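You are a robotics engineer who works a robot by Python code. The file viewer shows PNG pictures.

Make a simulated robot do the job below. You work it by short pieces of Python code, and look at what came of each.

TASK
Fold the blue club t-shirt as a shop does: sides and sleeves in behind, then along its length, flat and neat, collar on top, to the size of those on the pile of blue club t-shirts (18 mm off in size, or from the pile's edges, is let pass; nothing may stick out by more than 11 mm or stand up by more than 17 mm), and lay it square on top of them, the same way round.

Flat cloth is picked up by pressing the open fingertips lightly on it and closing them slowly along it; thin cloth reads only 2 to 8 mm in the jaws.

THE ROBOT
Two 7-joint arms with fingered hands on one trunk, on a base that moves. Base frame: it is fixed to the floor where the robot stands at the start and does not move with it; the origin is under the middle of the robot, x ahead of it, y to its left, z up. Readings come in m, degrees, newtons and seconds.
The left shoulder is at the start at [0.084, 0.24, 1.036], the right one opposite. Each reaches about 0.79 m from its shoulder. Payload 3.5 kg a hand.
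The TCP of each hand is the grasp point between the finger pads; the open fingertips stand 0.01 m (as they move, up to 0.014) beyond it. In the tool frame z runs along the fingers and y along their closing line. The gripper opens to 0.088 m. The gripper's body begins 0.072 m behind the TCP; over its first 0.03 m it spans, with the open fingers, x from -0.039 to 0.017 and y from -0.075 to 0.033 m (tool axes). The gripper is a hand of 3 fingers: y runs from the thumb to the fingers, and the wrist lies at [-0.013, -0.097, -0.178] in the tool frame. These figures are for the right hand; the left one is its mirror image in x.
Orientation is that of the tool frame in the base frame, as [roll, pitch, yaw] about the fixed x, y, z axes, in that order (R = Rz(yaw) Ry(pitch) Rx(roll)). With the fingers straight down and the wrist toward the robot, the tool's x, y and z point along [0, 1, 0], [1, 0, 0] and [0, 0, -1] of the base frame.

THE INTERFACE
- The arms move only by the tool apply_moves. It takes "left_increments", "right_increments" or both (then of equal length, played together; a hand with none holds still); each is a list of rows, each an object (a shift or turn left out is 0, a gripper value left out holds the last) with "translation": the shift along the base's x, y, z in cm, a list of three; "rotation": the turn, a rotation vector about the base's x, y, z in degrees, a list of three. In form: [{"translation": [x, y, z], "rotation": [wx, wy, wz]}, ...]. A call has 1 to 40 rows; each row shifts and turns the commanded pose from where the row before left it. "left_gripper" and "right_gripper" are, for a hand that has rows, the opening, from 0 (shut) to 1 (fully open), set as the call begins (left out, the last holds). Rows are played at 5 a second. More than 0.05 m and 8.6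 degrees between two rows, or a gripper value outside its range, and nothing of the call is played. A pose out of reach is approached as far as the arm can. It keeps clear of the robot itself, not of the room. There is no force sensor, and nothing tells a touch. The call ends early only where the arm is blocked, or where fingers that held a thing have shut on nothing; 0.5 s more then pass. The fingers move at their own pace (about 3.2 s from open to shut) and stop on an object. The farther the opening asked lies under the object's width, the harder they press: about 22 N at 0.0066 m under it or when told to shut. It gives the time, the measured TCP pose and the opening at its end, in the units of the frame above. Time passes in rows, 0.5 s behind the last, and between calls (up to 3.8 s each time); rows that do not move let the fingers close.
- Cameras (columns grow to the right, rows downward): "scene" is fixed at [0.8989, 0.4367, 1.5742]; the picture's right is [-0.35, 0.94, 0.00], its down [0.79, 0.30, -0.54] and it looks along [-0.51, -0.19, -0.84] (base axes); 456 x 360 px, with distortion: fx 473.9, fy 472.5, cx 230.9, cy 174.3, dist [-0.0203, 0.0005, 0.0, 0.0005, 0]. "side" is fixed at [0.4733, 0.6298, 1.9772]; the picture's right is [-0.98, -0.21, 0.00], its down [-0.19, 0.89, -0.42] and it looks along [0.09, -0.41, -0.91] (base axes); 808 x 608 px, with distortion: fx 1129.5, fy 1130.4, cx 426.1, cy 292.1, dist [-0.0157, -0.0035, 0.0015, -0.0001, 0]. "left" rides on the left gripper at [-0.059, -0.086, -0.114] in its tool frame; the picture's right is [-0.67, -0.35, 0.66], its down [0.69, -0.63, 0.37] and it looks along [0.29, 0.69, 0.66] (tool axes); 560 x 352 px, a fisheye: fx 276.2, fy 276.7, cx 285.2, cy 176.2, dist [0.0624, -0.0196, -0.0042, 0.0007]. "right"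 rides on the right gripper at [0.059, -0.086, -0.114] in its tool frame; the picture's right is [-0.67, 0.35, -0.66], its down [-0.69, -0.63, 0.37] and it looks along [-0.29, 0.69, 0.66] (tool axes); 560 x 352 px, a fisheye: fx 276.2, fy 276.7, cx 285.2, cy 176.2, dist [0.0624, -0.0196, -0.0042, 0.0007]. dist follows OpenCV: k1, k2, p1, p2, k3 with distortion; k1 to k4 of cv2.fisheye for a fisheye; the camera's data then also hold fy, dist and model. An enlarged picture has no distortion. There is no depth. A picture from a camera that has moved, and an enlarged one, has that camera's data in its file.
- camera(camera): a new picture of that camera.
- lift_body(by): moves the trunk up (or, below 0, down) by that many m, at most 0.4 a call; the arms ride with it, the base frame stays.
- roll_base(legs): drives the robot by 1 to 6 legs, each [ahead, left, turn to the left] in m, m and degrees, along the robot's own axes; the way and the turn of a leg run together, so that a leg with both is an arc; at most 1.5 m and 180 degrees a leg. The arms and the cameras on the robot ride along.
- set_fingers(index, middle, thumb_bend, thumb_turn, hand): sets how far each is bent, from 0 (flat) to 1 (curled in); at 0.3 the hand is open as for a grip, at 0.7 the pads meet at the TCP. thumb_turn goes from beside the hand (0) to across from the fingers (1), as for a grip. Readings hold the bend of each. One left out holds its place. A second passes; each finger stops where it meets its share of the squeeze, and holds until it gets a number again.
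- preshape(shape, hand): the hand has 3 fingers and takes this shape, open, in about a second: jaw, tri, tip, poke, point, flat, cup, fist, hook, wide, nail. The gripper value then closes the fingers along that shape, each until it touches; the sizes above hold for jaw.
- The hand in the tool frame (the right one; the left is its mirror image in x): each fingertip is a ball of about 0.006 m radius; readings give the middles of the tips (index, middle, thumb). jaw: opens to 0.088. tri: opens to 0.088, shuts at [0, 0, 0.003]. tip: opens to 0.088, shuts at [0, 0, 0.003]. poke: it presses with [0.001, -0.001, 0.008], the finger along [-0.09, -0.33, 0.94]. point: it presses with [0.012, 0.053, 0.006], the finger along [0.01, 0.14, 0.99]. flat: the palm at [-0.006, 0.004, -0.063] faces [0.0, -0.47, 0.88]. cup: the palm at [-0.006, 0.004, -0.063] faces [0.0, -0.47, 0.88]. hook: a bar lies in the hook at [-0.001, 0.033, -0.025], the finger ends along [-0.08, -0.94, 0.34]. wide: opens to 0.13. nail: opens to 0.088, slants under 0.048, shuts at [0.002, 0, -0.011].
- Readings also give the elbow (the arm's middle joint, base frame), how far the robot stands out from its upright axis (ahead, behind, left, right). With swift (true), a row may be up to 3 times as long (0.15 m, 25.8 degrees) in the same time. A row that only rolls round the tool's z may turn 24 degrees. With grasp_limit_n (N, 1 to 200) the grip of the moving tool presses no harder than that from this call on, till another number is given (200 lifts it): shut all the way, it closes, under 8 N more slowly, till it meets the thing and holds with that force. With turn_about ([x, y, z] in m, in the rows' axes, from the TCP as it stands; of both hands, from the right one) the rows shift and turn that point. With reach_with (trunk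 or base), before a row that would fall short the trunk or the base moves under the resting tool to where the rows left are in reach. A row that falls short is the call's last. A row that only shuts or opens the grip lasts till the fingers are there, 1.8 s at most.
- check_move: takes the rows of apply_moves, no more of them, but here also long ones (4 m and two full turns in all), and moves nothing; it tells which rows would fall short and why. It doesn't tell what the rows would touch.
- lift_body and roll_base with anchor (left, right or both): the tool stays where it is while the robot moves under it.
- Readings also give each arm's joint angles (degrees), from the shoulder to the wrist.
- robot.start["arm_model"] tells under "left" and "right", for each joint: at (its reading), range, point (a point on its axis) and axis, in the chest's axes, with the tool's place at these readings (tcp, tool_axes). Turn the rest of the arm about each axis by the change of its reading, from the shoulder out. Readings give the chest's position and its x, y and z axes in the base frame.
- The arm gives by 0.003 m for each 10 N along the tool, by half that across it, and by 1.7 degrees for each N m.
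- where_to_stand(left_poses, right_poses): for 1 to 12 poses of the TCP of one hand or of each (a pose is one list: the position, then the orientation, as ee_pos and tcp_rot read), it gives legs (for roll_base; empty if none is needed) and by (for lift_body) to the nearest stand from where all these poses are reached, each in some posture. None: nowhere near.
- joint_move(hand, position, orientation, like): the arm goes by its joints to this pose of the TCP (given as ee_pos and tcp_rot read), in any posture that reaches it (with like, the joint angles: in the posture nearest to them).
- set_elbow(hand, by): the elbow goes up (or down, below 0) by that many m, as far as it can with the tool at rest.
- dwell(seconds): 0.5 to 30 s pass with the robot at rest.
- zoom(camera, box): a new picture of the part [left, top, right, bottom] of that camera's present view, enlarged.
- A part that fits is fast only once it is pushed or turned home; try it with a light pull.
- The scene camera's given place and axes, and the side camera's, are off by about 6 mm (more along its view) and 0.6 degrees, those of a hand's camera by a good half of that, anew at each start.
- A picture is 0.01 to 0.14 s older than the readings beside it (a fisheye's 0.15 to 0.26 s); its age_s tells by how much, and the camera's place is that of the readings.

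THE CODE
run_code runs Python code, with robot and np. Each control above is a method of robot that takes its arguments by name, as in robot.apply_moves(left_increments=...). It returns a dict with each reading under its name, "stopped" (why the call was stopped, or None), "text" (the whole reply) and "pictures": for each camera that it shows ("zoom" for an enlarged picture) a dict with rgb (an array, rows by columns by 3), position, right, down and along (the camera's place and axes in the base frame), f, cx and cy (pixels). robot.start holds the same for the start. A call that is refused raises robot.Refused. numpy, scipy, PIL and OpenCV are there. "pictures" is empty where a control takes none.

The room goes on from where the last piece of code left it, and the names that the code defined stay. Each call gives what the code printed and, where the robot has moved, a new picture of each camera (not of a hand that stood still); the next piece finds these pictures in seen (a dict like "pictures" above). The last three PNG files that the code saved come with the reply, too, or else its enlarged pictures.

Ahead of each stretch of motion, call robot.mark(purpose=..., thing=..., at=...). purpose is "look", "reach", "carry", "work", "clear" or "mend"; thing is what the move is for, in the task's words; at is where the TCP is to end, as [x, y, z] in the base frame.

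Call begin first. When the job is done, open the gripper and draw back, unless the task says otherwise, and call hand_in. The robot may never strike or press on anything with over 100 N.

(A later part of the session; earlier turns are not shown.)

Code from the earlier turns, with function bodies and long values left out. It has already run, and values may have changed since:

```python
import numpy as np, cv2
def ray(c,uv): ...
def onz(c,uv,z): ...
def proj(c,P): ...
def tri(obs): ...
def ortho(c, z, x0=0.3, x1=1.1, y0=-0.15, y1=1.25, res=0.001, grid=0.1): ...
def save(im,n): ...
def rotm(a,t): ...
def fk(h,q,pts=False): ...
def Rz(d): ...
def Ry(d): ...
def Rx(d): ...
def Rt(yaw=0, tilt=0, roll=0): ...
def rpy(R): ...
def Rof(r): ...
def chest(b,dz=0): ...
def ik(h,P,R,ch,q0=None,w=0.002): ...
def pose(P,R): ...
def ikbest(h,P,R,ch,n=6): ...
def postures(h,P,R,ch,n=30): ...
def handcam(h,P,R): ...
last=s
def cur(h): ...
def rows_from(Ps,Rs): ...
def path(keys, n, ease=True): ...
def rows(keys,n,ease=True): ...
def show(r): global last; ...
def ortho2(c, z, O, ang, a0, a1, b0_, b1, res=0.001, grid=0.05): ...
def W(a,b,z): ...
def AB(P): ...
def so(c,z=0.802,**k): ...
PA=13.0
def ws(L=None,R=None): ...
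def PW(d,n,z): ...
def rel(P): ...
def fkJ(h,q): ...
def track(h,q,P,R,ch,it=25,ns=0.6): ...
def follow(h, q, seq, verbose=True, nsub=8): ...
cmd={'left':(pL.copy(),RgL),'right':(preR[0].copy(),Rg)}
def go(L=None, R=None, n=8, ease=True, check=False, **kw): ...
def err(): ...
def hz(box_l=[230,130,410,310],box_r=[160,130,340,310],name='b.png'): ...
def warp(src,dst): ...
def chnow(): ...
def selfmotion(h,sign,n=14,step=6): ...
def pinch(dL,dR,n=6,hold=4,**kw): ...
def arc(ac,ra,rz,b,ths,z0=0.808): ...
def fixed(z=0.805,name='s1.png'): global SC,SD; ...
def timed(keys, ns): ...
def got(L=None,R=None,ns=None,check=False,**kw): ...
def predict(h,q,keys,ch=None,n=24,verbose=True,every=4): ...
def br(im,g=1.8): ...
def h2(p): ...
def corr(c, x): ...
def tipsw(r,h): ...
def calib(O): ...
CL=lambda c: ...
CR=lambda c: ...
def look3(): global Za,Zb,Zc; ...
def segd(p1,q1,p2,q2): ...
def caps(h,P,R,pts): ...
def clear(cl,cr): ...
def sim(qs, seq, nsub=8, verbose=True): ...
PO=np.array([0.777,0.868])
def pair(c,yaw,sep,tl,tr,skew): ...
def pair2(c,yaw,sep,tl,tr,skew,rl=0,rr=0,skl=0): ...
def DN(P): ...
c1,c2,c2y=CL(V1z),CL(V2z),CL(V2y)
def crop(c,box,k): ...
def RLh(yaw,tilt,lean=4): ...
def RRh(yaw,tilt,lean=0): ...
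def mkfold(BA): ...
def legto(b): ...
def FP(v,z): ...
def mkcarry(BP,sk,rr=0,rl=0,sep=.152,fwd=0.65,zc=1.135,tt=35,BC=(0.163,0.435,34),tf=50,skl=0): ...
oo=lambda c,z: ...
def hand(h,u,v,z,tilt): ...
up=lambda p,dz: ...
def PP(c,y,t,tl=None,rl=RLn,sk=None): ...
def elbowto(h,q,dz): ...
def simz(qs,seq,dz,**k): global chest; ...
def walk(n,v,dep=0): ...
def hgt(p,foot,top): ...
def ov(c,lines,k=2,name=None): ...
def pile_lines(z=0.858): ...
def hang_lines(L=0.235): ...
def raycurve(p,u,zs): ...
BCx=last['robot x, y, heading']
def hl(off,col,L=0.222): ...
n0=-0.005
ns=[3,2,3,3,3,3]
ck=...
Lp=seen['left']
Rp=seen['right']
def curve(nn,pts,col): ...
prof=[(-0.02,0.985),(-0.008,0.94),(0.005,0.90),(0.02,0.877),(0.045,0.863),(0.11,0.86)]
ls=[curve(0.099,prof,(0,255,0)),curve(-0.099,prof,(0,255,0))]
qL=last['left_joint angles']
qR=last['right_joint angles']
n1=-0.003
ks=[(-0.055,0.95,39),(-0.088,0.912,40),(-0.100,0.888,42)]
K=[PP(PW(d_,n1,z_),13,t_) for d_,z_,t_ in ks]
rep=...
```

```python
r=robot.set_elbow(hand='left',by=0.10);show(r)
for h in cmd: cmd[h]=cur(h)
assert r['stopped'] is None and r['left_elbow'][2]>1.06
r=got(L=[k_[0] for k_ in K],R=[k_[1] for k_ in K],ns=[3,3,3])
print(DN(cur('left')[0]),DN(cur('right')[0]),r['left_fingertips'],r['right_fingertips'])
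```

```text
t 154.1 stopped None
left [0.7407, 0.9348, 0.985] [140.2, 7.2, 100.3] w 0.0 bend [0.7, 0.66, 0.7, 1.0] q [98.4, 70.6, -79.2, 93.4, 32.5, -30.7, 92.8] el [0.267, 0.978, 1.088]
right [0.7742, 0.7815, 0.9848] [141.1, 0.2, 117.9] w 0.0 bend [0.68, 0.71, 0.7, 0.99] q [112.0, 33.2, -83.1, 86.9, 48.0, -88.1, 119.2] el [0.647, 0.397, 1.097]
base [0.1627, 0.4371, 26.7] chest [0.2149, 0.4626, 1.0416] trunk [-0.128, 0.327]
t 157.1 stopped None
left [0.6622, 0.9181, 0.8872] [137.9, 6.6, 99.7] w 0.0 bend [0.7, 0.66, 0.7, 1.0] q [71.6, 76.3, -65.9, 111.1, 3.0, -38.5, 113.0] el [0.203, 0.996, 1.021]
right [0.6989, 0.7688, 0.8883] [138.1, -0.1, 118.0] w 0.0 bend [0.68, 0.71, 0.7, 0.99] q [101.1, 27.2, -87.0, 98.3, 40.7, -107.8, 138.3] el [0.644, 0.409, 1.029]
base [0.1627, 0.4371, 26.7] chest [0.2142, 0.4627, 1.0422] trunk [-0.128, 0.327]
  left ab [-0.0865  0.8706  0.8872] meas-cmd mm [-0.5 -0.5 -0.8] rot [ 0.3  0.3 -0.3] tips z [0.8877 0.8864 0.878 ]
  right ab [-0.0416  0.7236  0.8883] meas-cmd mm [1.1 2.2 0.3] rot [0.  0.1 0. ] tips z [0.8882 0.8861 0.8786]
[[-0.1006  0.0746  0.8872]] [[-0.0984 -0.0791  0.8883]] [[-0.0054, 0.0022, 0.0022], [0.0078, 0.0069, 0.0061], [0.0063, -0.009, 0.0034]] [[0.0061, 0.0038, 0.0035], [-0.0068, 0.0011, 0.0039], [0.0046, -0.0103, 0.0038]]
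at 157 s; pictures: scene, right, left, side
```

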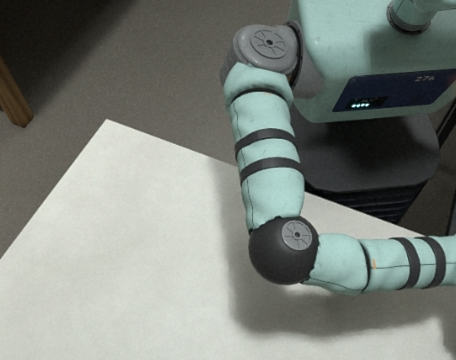

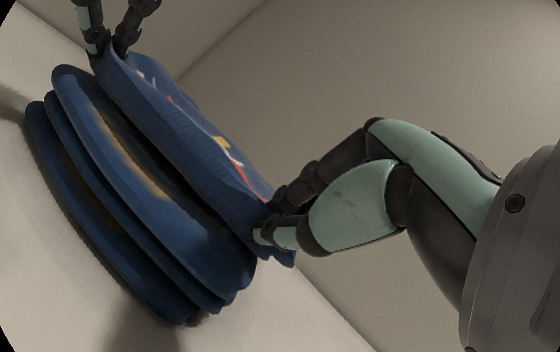

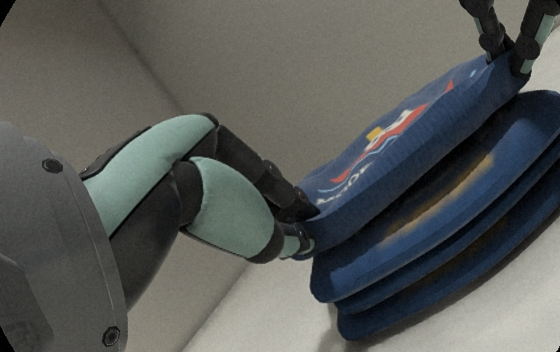

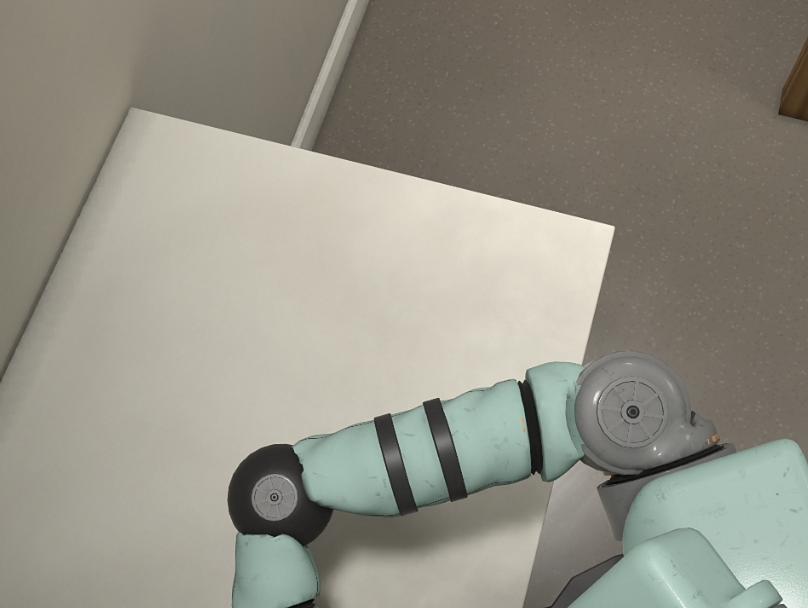

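```python
Lp=seen['left'];Rp=seen['right']
Lz1=robot.zoom(camera='left',box=[270,30,560,320])['pictures']['zoom'];Rz1=robot.zoom(camera='right',box=[20,20,320,320])['pictures']['zoom']
ls=[([PW(-0.124,-0.099,0.85),PW(-0.124,0.1,0.85)],(255,0,0)),([PW(-0.10,-0.099,0.888),PW(-0.10,0.1,0.888)],(0,255,0)),([PW(-0.124,-0.099,0.888),PW(-0.124,0.1,0.888)],(255,255,0))]
ov(CL(Lz1),ls,name='a.png');ov(CR(Rz1),ls,name='b.png');pass
```

```text
at 163 s; pictures: a.png, b.png
```

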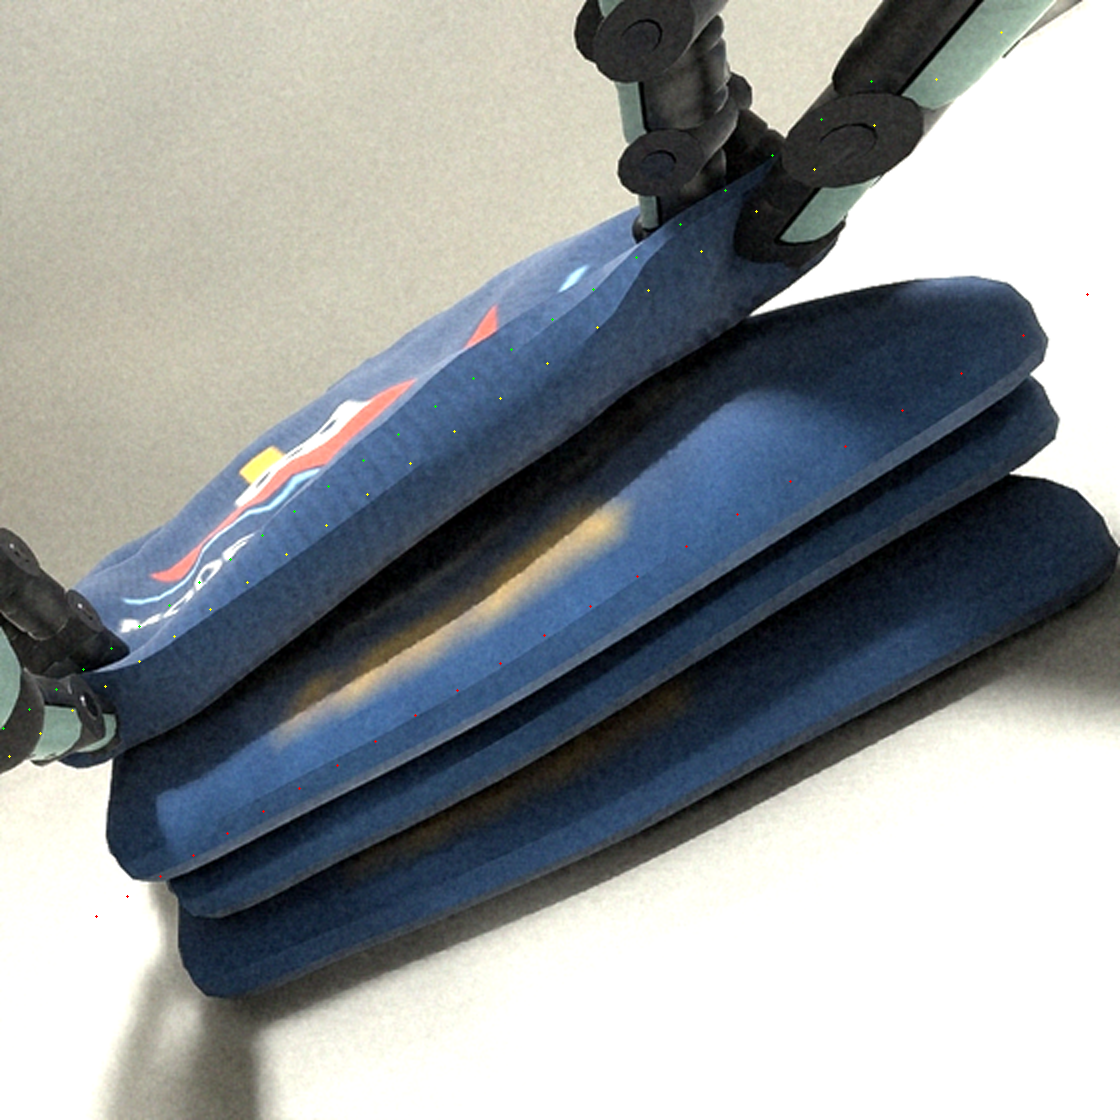

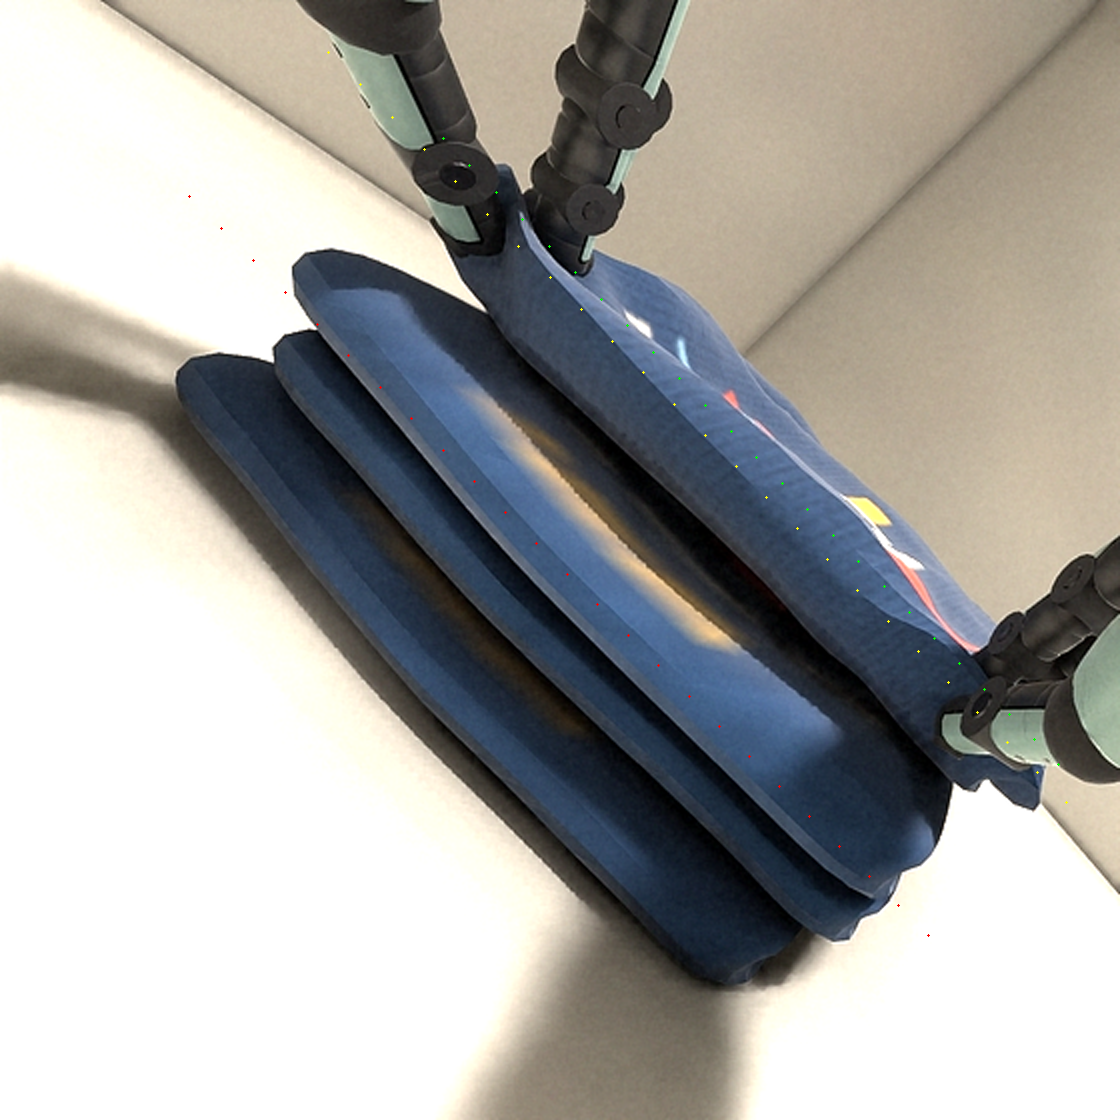

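```python
def moved(pic,h,P,rot):
    P0,R0=cur(h);R1=Rof(rot);M=R1@R0.T;q=dict(pic);q['position']=np.array(P)+M@(np.array(pic['position'])-P0)
    for k_ in('right','down','along'): q[k_]=M@np.array(pic[k_])
    return q
Lm=CL(moved(Lp,'left',[0.7408,0.9352,0.9842],[140.3,7.2,100.2]));Rm_=CR(moved(Rp,'right',[0.7741,0.7817,0.9847],[141.1,0.2,117.9]))
def tri2(c1_,u1,c2_,u2):
    A=np.zeros((3,3));bb=np.zeros(3);rs=[]
    for c_,u_ in((c1_,u1),(c2_,u2)):
        o=np.array(c_['position']);dv=onz(c_,np.array([u_],float),o[2]-1)[0]-o;dv/=np.linalg.norm(dv);M=np.eye(3)-np.outer(dv,dv);A+=M;bb+=M@o;rs.append((M,o))
    X=np.linalg.solve(A,bb);return np.round(DN(X)[0],4),round(1000*sum(np.linalg.norm(M@(X-o)) for M,o in rs),1)
h2=lambda x,y:[x/2-0.25,y/2-0.25]
print('pile funnel',tri2(Lm,h2(940,577),Rm_,h2(158,452)))
print('pile hull left',DN(onz(Rm_,np.array([h2(25,355)]),0.86)),'right',DN(onz(Rm_,np.array([h2(243,634)]),0.86)))
print('my funnel',tri2(CL(Lz1),h2(262,463),CR(Rz1),h2(868,510)))
print('my hull left',tri2(CL(Lz1),h2(152,576),CR(Rz1),h2(727,392)))
print('my hull right',tri2(CL(Lz1),h2(496,308),CR(Rz1),h2(978,652)))
print('fold kink',tri2(CL(Lz1),h2(505,322),CR(Rz1),h2(897,558)))
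print('pile corner L',tri2(CL(Lz1),h2(135,878),CR(Rz1),h2(295,270)),'R',tri2(CL(Lz1),h2(1045,345),CR(Rz1),h2(880,893)))
```

```text
pile funnel (array([0.0049, 0.0162, 0.8544]), np.float64(1.3))
pile hull left [[-0.0348  0.0689  0.86  ]] right [[-0.0273 -0.0609  0.86  ]]
my funnel (array([0.0212, 0.0017, 0.8847]), np.float64(1.0))
my hull left (array([-0.0158,  0.0586,  0.8819]), np.float64(1.2))
my hull right (array([-0.0244, -0.0709,  0.8833]), np.float64(1.4))
fold kink (array([-0.094 , -0.0375,  0.893 ]), np.float64(2.2))
pile corner L (array([-0.109 ,  0.0943,  0.8456]), np.float64(3.0)) R (array([-0.1078, -0.0899,  0.8389]), np.float64(3.3))
at 163 s; pictures: none, as the robot has not moved
```

```python
def orp(c,z,res=0.0005,m=0.16):
    return ortho2(c,z,PO,PA,-m,m,-m,m,res,0.02)
ims=[]
for c_,z_ in ((c2y,0.856),(c1,0.856),(Rm_ ,0.856)):
    try: ims.append(br(orp(c_,z_)))
    except Exception as e: print(e)
print([i.shape for i in ims]);save(np.hstack(ims[:2]),'a.png')
```

```text
[(640, 640, 3), (640, 640, 3), (640, 640, 3)]
at 163 s; pictures: a.png
```

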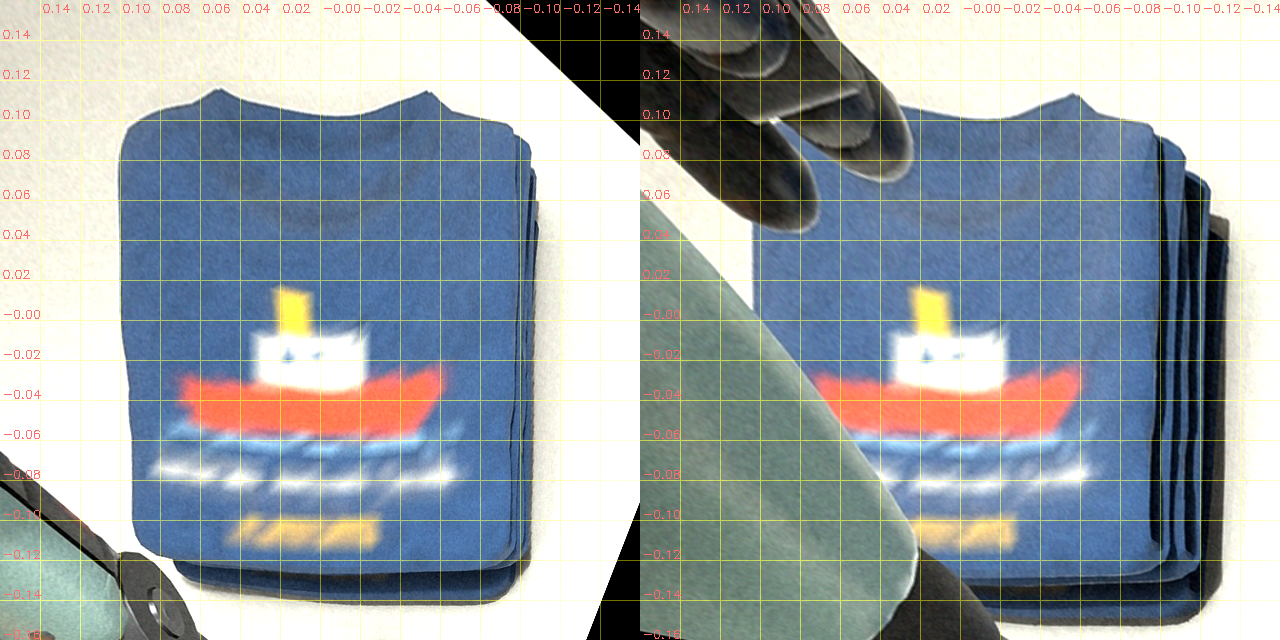

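```python
K2=PP(PW(-0.114,0.001,0.880),13,42)
r=go(L=[K2[0]],R=[K2[1]],n=4)
print(DN(cur('left')[0]),DN(cur('right')[0]))
Lz2_=robot.zoom(camera='left',box=[270,30,560,320])['pictures']['zoom'];Rz2_=robot.zoom(camera='right',box=[20,20,320,320])['pictures']['zoom']
ls=[([PW(-0.124,-0.099,0.85),PW(-0.124,0.1,0.85)],(255,0,0)),([PW(-0.124,-0.099,0.875),PW(-0.124,0.1,0.875)],(255,255,0))]
ov(CL(Lz2_),ls,name='a.png');ov(CR(Rz2_),ls,name='b.png');pass
```

```text
t 168.3 stopped None
left [0.6476, 0.9186, 0.8794] [137.9, 6.6, 99.7] w 0.0 bend [0.7, 0.66, 0.7, 1.0] q [68.4, 77.9, -64.4, 113.5, 0.4, -38.9, 114.8] el [0.19, 0.998, 1.018]
right [0.6846, 0.7692, 0.8799] [138.1, -0.2, 118.0] w 0.0 bend [0.68, 0.71, 0.7, 0.99] q [100.4, 25.6, -87.4, 99.2, 41.4, -111.1, 140.6] el [0.641, 0.415, 1.022]
base [0.1627, 0.4371, 26.7] chest [0.2142, 0.4627, 1.0418] trunk [-0.128, 0.327]
  left ab [-0.1011  0.8703  0.8794] meas-cmd mm [-0.6 -0.7 -0.6] rot [ 0.3  0.3 -0.3] tips z [0.8799 0.8786 0.8702]
  right ab [-0.0559  0.7232  0.8799] meas-cmd mm [ 1.4  1.9 -0.1] rot [0.1 0.2 0. ] tips z [0.8799 0.8777 0.8702]
[[-0.1147  0.0784  0.8794]] [[-0.1123 -0.0755  0.8799]]
at 169 s; pictures: scene, right, left, side, a.png, b.png
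```

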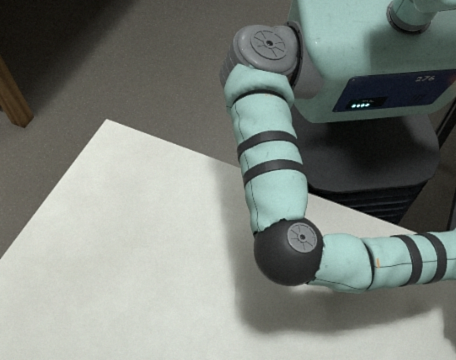

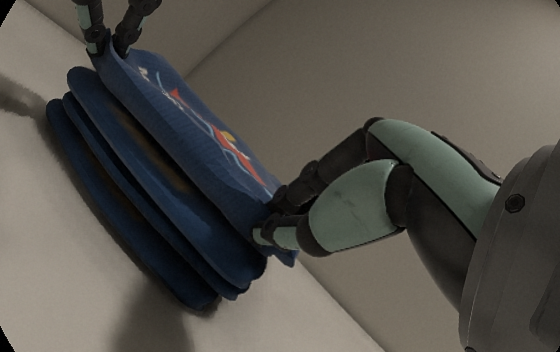

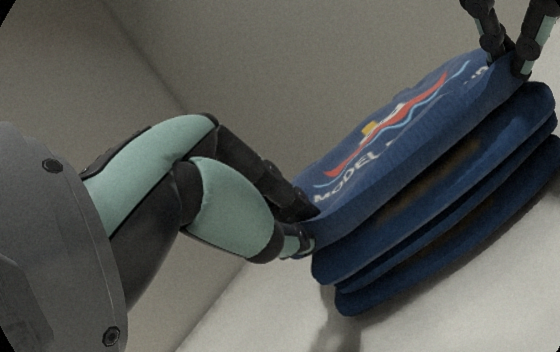

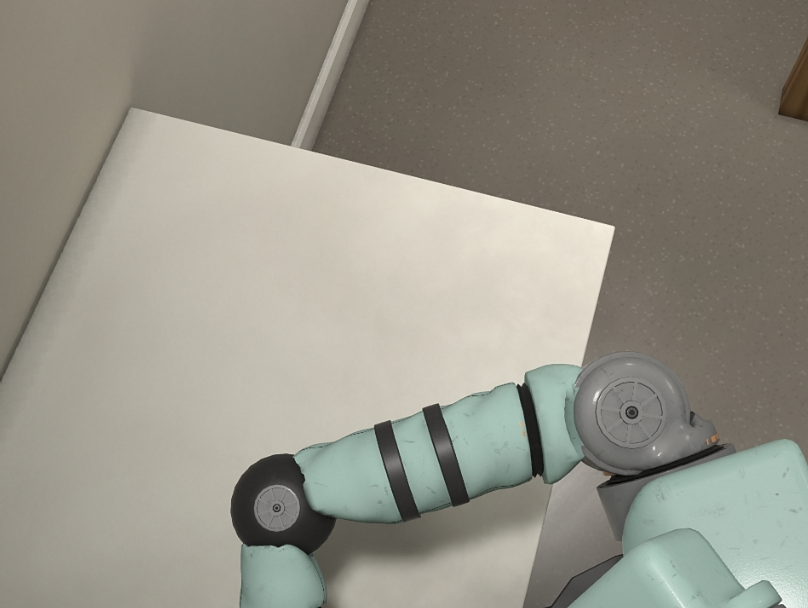

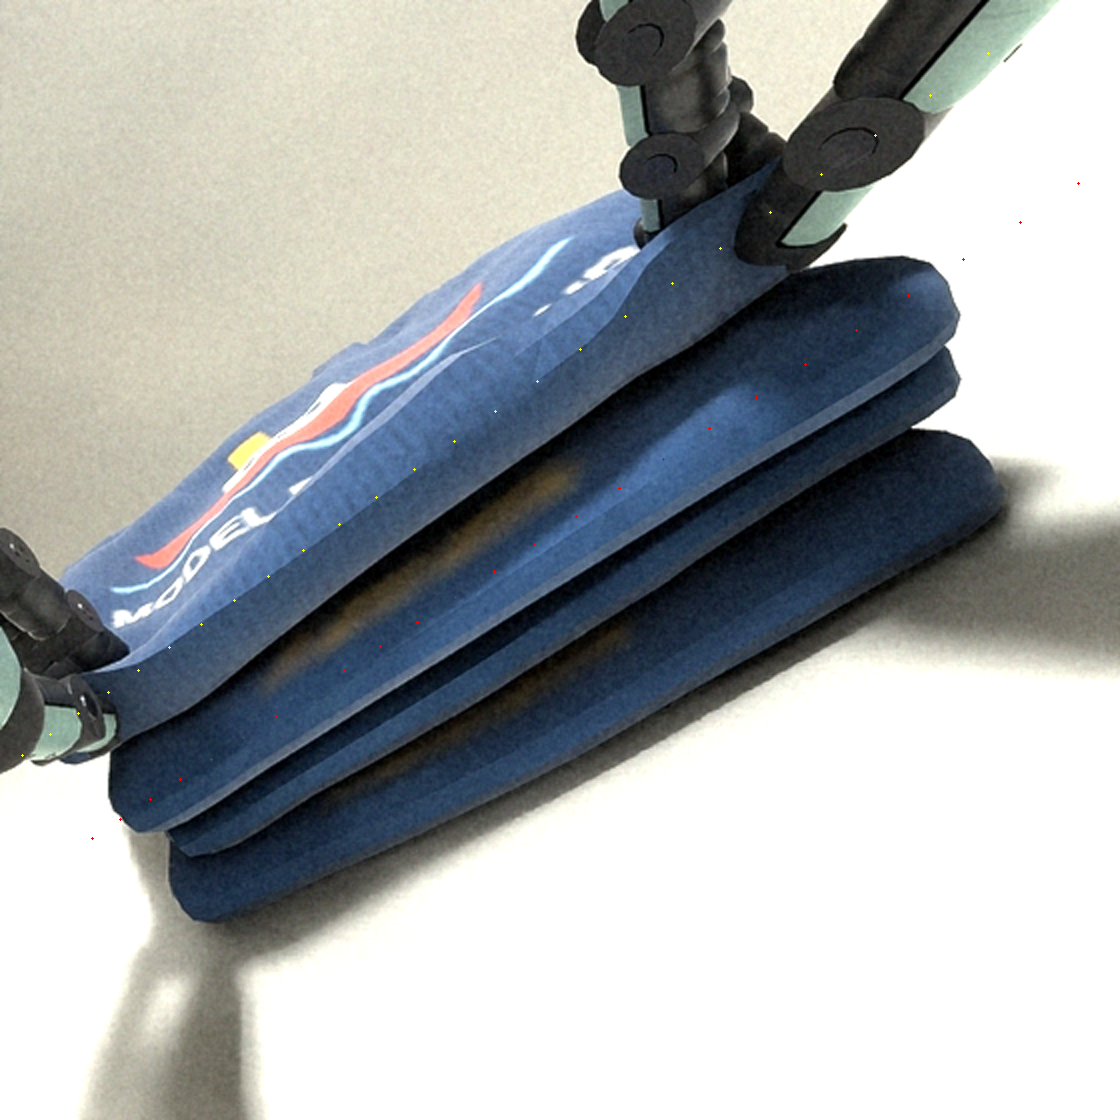

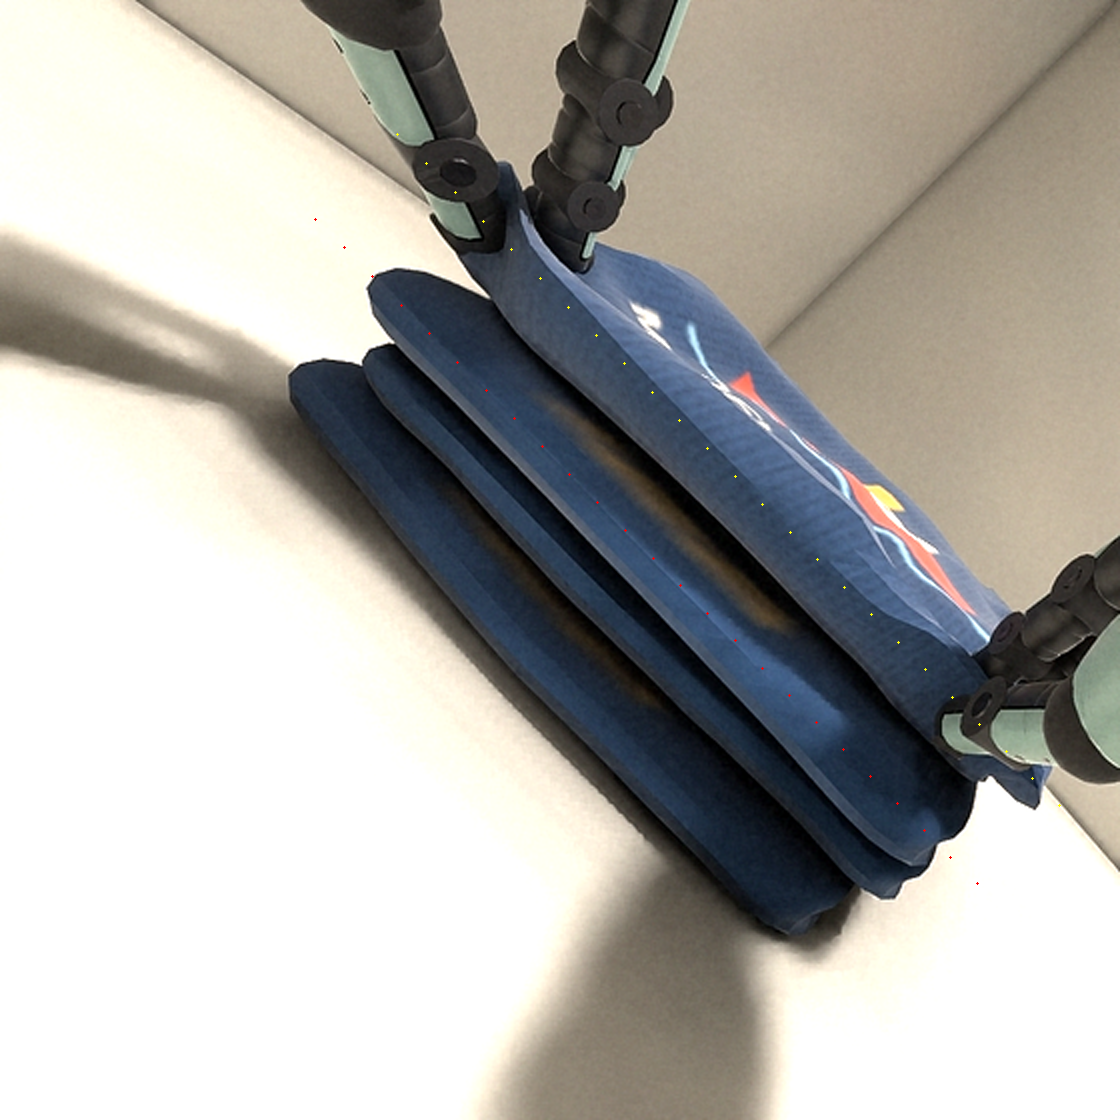

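```python
A_,B_=CL(Lz2_),CR(Rz2_)
for nm,u1,u2 in [('funnel',(249,450),(882,497)),('funnel top right',(263,432),(903,502)),('hull left',(136,557),(748,372)),('hull right',(482,283),(975,612)),('wave left',(113,588),(692,325)),('M',(117,612),(650,306)),('crease end',(497,340),(892,567)),('pile L',(135,828),(370,290)),('pile R',(958,320),(925,862)),('bottom L',(200,920),(290,392)),('bottom R',(1003,500),(800,935))]:
    print(nm,tri2(A_,h2(*u1),B_,h2(*u2)))
```

```text
funnel (array([0.0107, 0.0059, 0.8838]), np.float64(1.2))
funnel top right (array([ 0.0082, -0.0021,  0.8875]), np.float64(3.8))
hull left (array([-0.0285,  0.0627,  0.8832]), np.float64(2.1))
hull right (array([-0.0626, -0.0564,  0.8865]), np.float64(2.1))
wave left (array([-0.0561,  0.0714,  0.8834]), np.float64(2.0))
M (array([-0.0758,  0.0715,  0.8803]), np.float64(2.5))
crease end (array([-0.1014, -0.0336,  0.8815]), np.float64(1.4))
pile L (array([-0.1109,  0.0955,  0.841 ]), np.float64(2.0))
pile R (array([-0.1074, -0.0914,  0.8357]), np.float64(4.4))
bottom L (array([-0.1005,  0.1024,  0.8046]), np.float64(1.3))
bottom R (array([-0.1044, -0.0835,  0.7987]), np.float64(4.1))
at 169 s; pictures: none, as the robot has not moved
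```

```python
Lp=seen['left'];Rp=seen['right']
def movedR(pic,h,P,R1):
    P0,R0=cur(h);M=R1@R0.T;q=dict(pic);q['position']=np.array(P)+M@(np.array(pic['position'])-P0)
    for k_ in('right','down','along'): q[k_]=M@np.array(pic[k_])
    return q
corn=np.array([PW(-0.13,0.11,0.88),PW(0.13,0.11,0.88),PW(0.13,-0.11,0.88),PW(-0.13,-0.11,0.88)])
qL=last['left_joint angles'];qR=last['right_joint angles']
out_=PP(PW(-0.152,0.001,0.888),13,38)
for (d_,nl,nr,z_,t_,yl,yr) in [(-0.10,0.13,-0.13,1.03,0,13,20),(-0.06,0.14,-0.14,1.03,-12,13,20),(-0.04,0.15,-0.15,1.04,-20,10,22)]:
    vl=(PW(d_,nl,z_),Rt(yl,t_));vr=(PW(d_,nr,z_),Rt(yr,t_))
    cl=CL(movedR(Lp,'left',*vl));cr=CR(movedR(Rp,'right',*vr))
    print(d_,t_,'L',np.round(proj(cl,corn)).astype(int).tolist(),np.round(DN(cl['position']),2),'R',np.round(proj(cr,corn)).astype(int).tolist(),np.round(DN(cr['position']),2))
    rep=sim({'left':qL,'right':qR},[('now',cmd['left'],cmd['right'],BCx,False),('out',*out_,BCx,False),('up',*PP(PW(-0.15,0,0.94),13,25),BCx,False),('view',vl,vr,BCx,False)])
```

```text
-0.1 0 L [[432, 271], [315, 123], [416, 19], [585, 106]] [[-0.19  0.08  1.14]] R [[12, 90], [183, 28], [273, 137], [144, 268]] [[-0.19 -0.08  1.14]]
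now       gap 37 l [68, 77, -65, 113, 1, -40, 115] e0 m31 el[0.19, 1.0, 1.01] zmin1.01 | r [100, 27, -87, 101, 42, -112, 141] e0 m31 el[0.65, 0.42, 1.02] zmin1.02
out       gap 37 l [70, 84, -66, 121, 8, -41, 113] e0 m23 el[0.17, 1.01, 1.04] zmin1.02 | r [99, 25, -83, 106, 50, -121, 143] e0 m29 el[0.64, 0.42, 1.01] zmin1.01
up        gap 37 l [96, 88, -80, 118, 52, -39, 84] e0 m23 el[0.18, 1.0, 1.11] zmin1.05 | r [105, 29, -72, 104, 69, -118, 132] e0 m31 el[0.65, 0.42, 1.06] zmin1.02
view      gap 45 l [119, 71, -87, 78, 118, -73, 41] e0 m29 el[0.27, 0.96, 1.16] zmin1.12 | r [114, 34, -61, 81, 104, -121, 114] e0 m42 el[0.65, 0.4, 1.12] zmin1.06
-0.06 -12 L [[448, 271], [305, 106], [415, -6], [593, 110]] [[-0.12  0.09  1.16]] R [[1, 87], [186, -1], [283, 119], [125, 264]] [[-0.13 -0.09  1.16]]
now       gap 37 l [68, 77, -65, 113, 1, -40, 115] e0 m31 el[0.19, 1.0, 1.01] zmin1.01 | r [100, 27, -87, 101, 42, -112, 141] e0 m31 el[0.65, 0.42, 1.02] zmin1.02
out       gap 37 l [70, 84, -66, 121, 8, -41, 113] e0 m23 el[0.17, 1.01, 1.04] zmin1.02 | r [99, 25, -83, 106, 50, -121, 143] e0 m29 el[0.64, 0.42, 1.01] zmin1.01
up        gap 37 l [96, 88, -80, 118, 52, -39, 84] e0 m23 el[0.18, 1.0, 1.11] zmin1.05 | r [105, 29, -72, 104, 69, -118, 132] e0 m31 el[0.65, 0.42, 1.06] zmin1.02
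view      gap 48 l [120, 50, -87, 39, 133, -93, 29] e0 m31 el[0.36, 0.91, 1.15] zmin1.12 | r [116, 29, -58, 57, 110, -121, 98] e0 m43 el[0.63, 0.43, 1.12] zmin1.07
-0.04 -20 L [[457, 256], [298, 100], [405, -19], [582, 99]] [[-0.08  0.1   1.17]] R [[8, 78], [194, -16], [287, 110], [116, 248]] [[-0.09 -0.1   1.17]]
now       gap 37 l [68, 77, -65, 113, 1, -40, 115] e0 m31 el[0.19, 1.0, 1.01] zmin1.01 | r [100, 27, -87, 101, 42, -112, 141] e0 m31 el[0.65, 0.42, 1.02] zmin1.02
out       gap 37 l [70, 84, -66, 121, 8, -41, 113] e0 m23 el[0.17, 1.01, 1.04] zmin1.02 | r [99, 25, -83, 106, 50, -121, 143] e0 m29 el[0.64, 0.42, 1.01] zmin1.01
up        gap 37 l [96, 88, -80, 118, 52, -39, 84] e0 m23 el[0.18, 1.0, 1.11] zmin1.05 | r [105, 29, -72, 104, 69, -118, 132] e0 m31 el[0.65, 0.42, 1.06] zmin1.02
view      gap 51 l [121, 34, -86, 6, 139, -106, 16] e38 m4 el[0.42, 0.84, 1.14] zmin1.12 | r [121, 21, -56, 31, 113, -122, 81] e0 m29 el[0.6, 0.46, 1.14] zmin1.07
at 169 s; pictures: none, as the robot has not moved
```

```python
vl=(PW(-0.10,0.125,1.05),Rt(9,0));vr=(PW(-0.10,-0.125,1.05),Rt(21,0))
hold=PP(PW(-0.115,0.001,0.880),13,42);up_=PP(PW(-0.152,0,0.94),13,26)
robot.mark(purpose='clear',thing='folded blue club t-shirt on the pile',at=PW(-0.10,0,1.05).tolist())
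r=got(L=[hold[0],out_[0],up_[0],vl],R=[hold[1],out_[1],up_[1],vr],ns=[5,5,3,6],left_gripper=0.42,right_gripper=0.42)
if r['stopped']: 
    for h in cmd: cmd[h]=cur(h)
```

```text
t 173.8 stopped None
left [0.6511, 0.9673, 1.049] [-179.3, 0.2, 98.3] w 0.0374 bend [0.53, 0.53, 0.54, 1.0] q [119.9, 70.7, -84.3, 74.1, 122.9, -77.3, 34.9] el [0.27, 0.9541, 1.167]
right [0.7093, 0.7257, 1.0504] [-179.9, -0.3, 110.7] w 0.0357 bend [0.54, 0.54, 0.55, 1.0] q [116.7, 31.7, -59.4, 75.7, 104.8, -121.9, 111.7] el [0.634, 0.406, 1.134]
base [0.1627, 0.4371, 26.7] chest [0.2147, 0.4624, 1.043] trunk [-0.128, 0.327]
  left ab [-0.1004  0.9191  1.049 ] meas-cmd mm [-0.3 -0.  -1. ] rot [-0.3  0.7 -0.7] tips z [1.0457 1.0461 1.0476]
  right ab [-0.0288  0.6812  1.0504] meas-cmd mm [1.6 2.  0.4] rot [ 0.2  0.2 -0.3] tips z [1.0473 1.0469 1.0471]
at 174 s; pictures: scene, right, left, side
```

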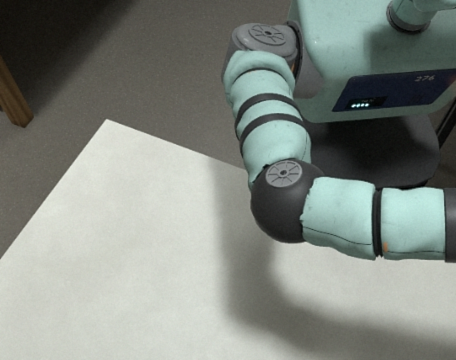

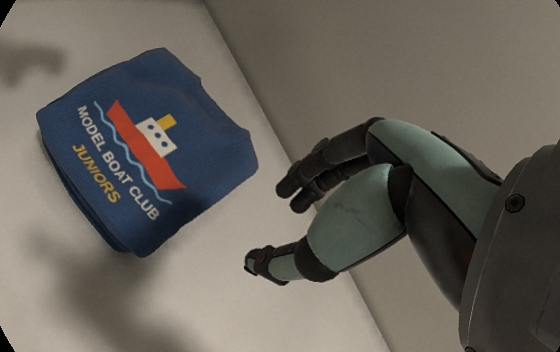

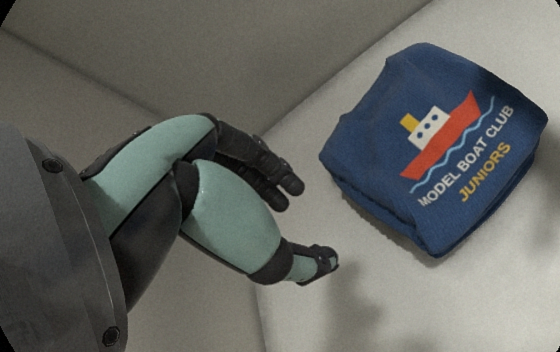

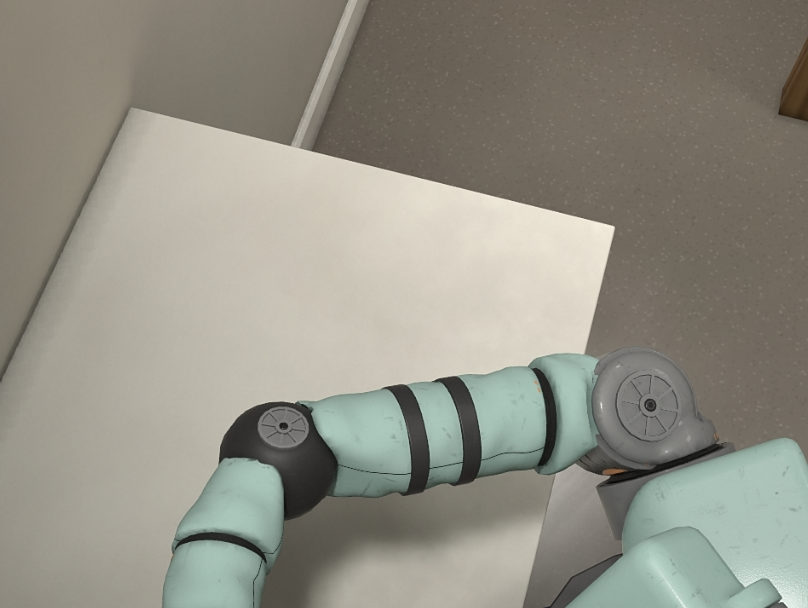

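```python
Lp=seen['left'];Rp=seen['right']
Lz3=robot.zoom(camera='left',box=[305,25,555,275])['pictures']['zoom'];Rz3=robot.zoom(camera='right',box=[22,25,272,275])['pictures']['zoom']
A_,B_=CL(Lz3),CR(Rz3)
ov(A_,[],name='a.png');ov(B_,[],name='b.png')
save(np.hstack([br(orp(A_,0.876)),br(orp(B_,0.876))]),'c.png')
```

```text
at 174 s; pictures: a.png, b.png, c.png
```

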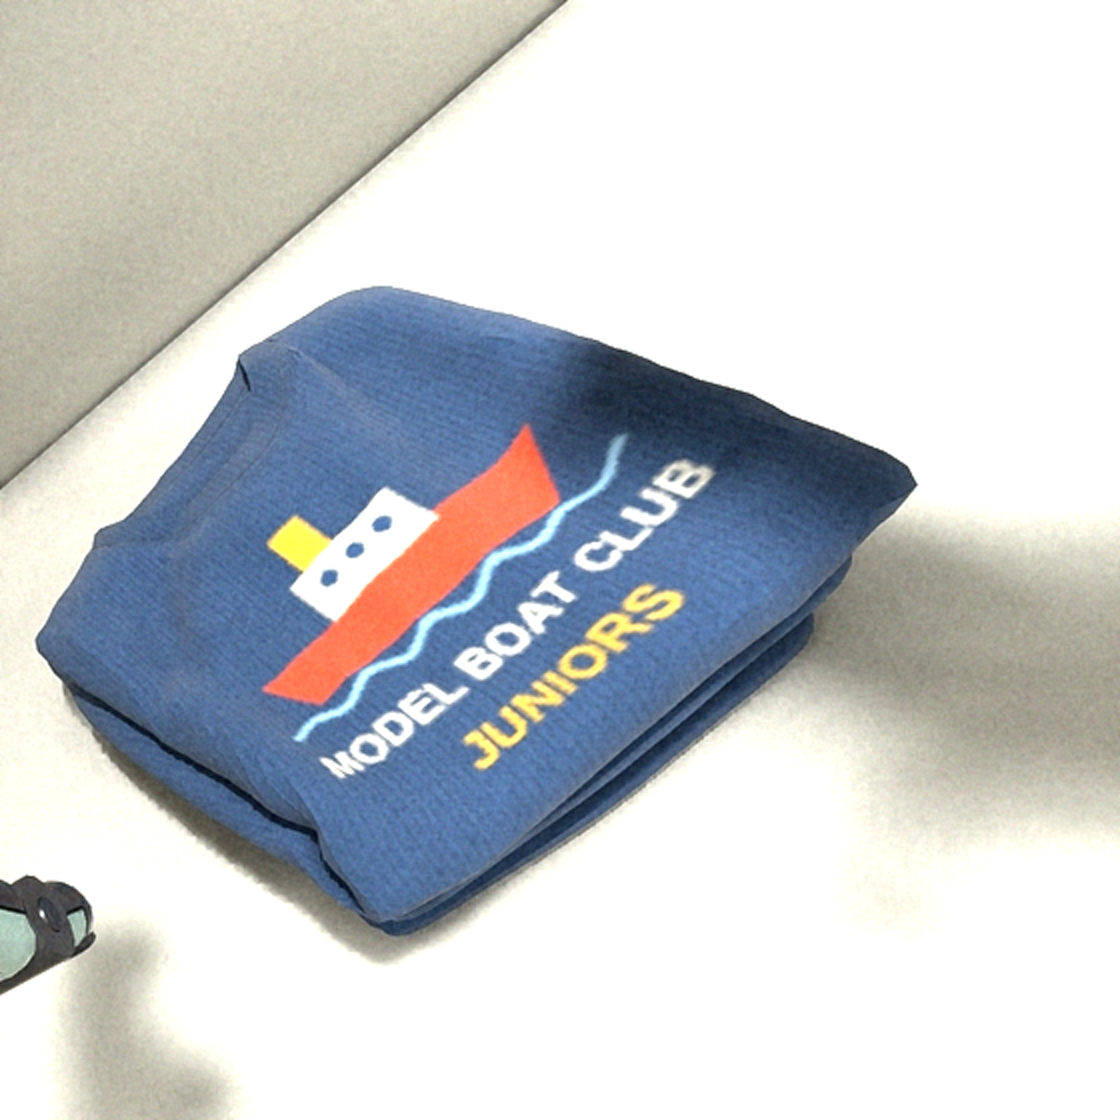

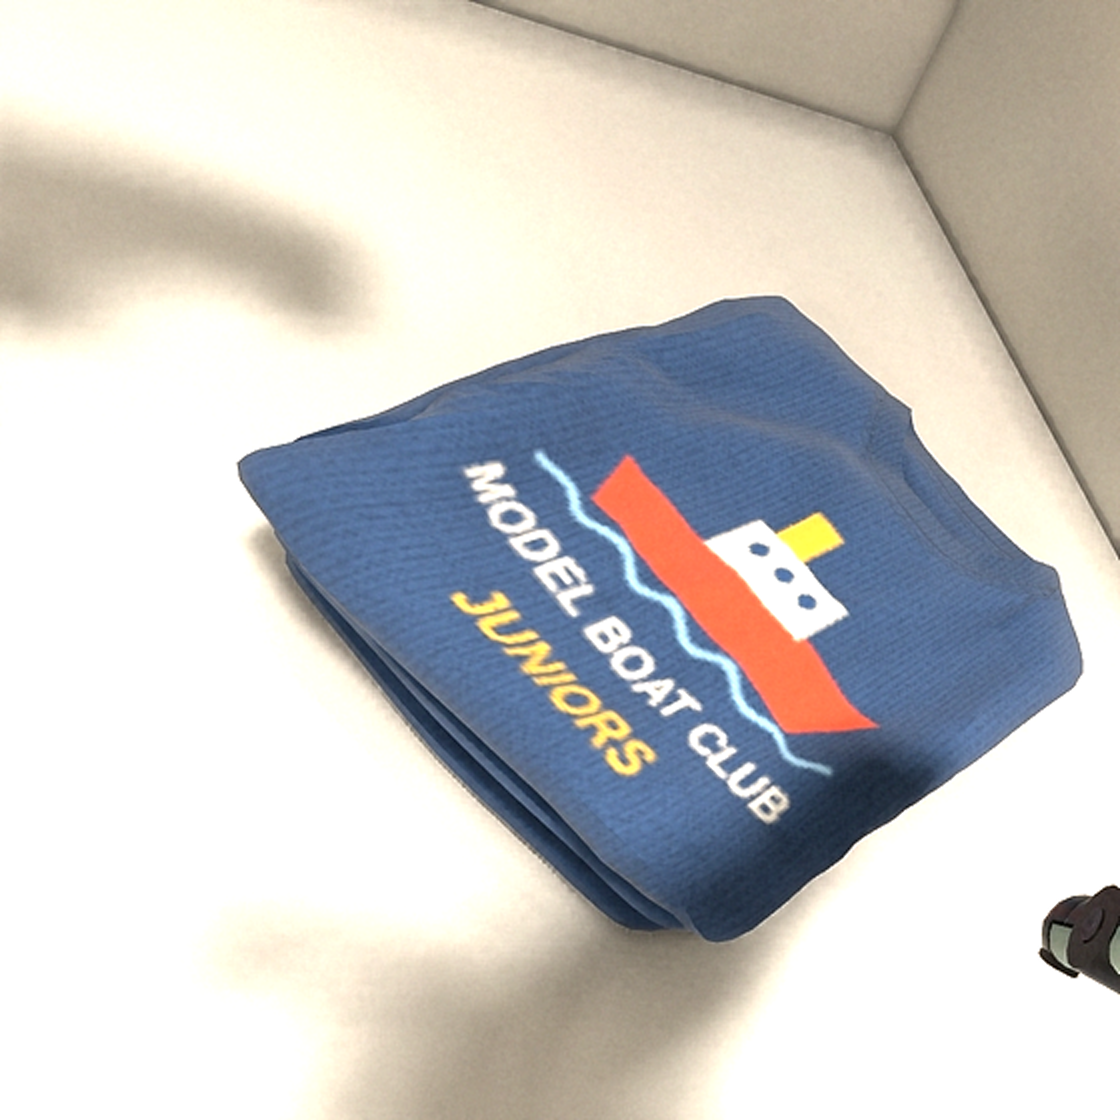

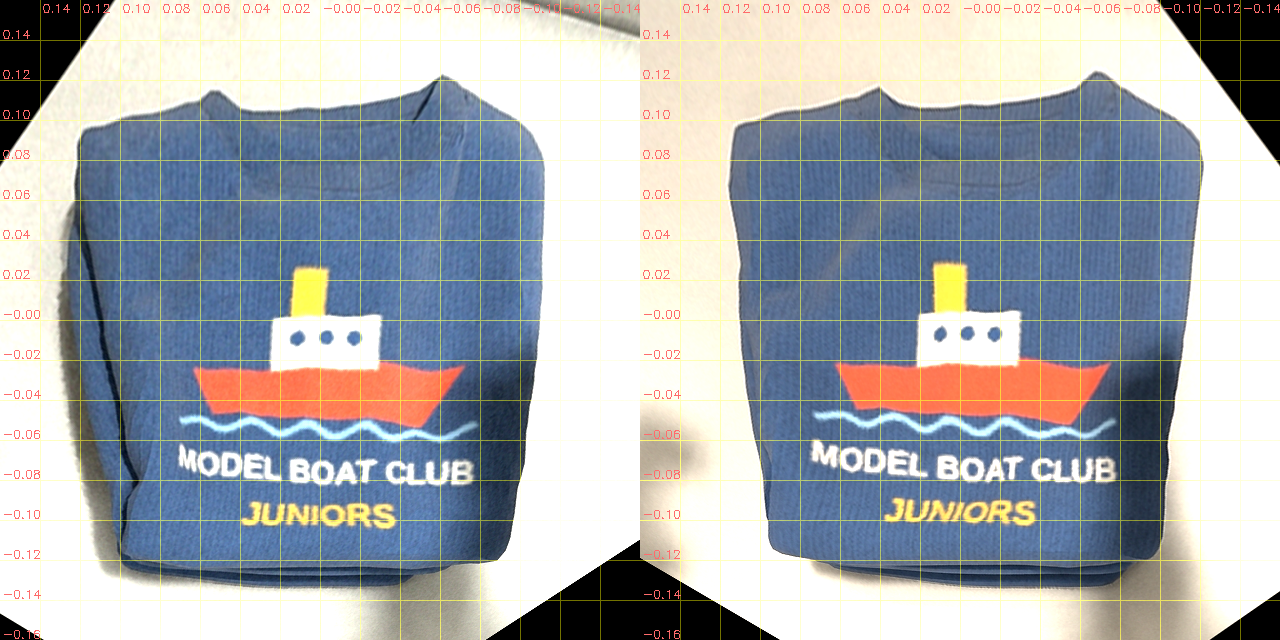

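```python
import scipy.ndimage as ndi
def grabs(cam,boxes): return [ (CL if cam=='left' else CR)(robot.zoom(camera=cam,box=b_)['pictures']['zoom']) for b_ in boxes]
def hmap(A,B,zs=np.arange(0.84,0.915,0.001),res=0.0007,m=0.15,win=9):
    sc=[]
    for z_ in zs:
        ims=[]
        for c_ in (A,B):
            g=ortho2(c_,z_,PO,PA,-m,m,-m,m,res,0).astype(np.float32).mean(2);g=np.log(g+4)
            g=ndi.gaussian_filter(g,0.8)-ndi.gaussian_filter(g,5);ims.append(g)
        f_=lambda x:ndi.gaussian_filter(x,win)
        sc.append(f_(ims[0]*ims[1])/np.sqrt(f_(ims[0]**2)*f_(ims[1]**2)+1e-12))
    sc=np.array(sc);return zs[sc.argmax(0)],sc.max(0)
Hm,Sc=hmap(A_,B_)
def showh(Hm,Sc,res=0.0007,m=0.15,name='a.png',lo=0.85,hi=0.90):
    im=cv2.applyColorMap(np.clip((Hm-lo)/(hi-lo)*255,0,255).astype(np.uint8),cv2.COLORMAP_JET)[:,:,::-1].copy();im[Sc<0.25]//=4
    im=cv2.resize(im,None,fx=2,fy=2,interpolation=cv2.INTER_NEAREST)
    for d_ in np.arange(-0.12,0.121,0.02):
        for n_ in np.arange(-0.12,0.121,0.02):
            i,j=int((m-d_)/res),int((m-n_)/res)
            if Sc[i,j]>0.25: cv2.putText(im,f'{Hm[i,j]*1000-800:.0f}',(2*j-8,2*i+4),0,0.4,(0,0,0),1)
    save(im,name)
showh(Hm,Sc)
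for nm,u1,u2 in [('collar L',(97,530),(910,408)),('collar R',(240,357),(1056,572)),('shoulder L',(37,640),(780,298)),('shoulder R',(370,288),(1082,672)),('fold L',(380,922),(240,465)),('fold R',(916,484),(712,940))]:
    print(nm,tri2(A_,h2(*u1),B_,h2(*u2)))
```

```text
collar L (array([0.1387, 0.05  , 0.8547]), np.float64(0.9))
collar R (array([ 0.1419, -0.0695,  0.8577]), np.float64(2.2))
shoulder L (array([0.1061, 0.1193, 0.864 ]), np.float64(1.2))
shoulder R (array([ 0.1032, -0.1216,  0.8589]), np.float64(3.8))
fold L (array([-0.1126,  0.099 ,  0.8656]), np.float64(2.5))
fold R (array([-0.1162, -0.0955,  0.8641]), np.float64(1.6))
at 174 s; pictures: a.png
```

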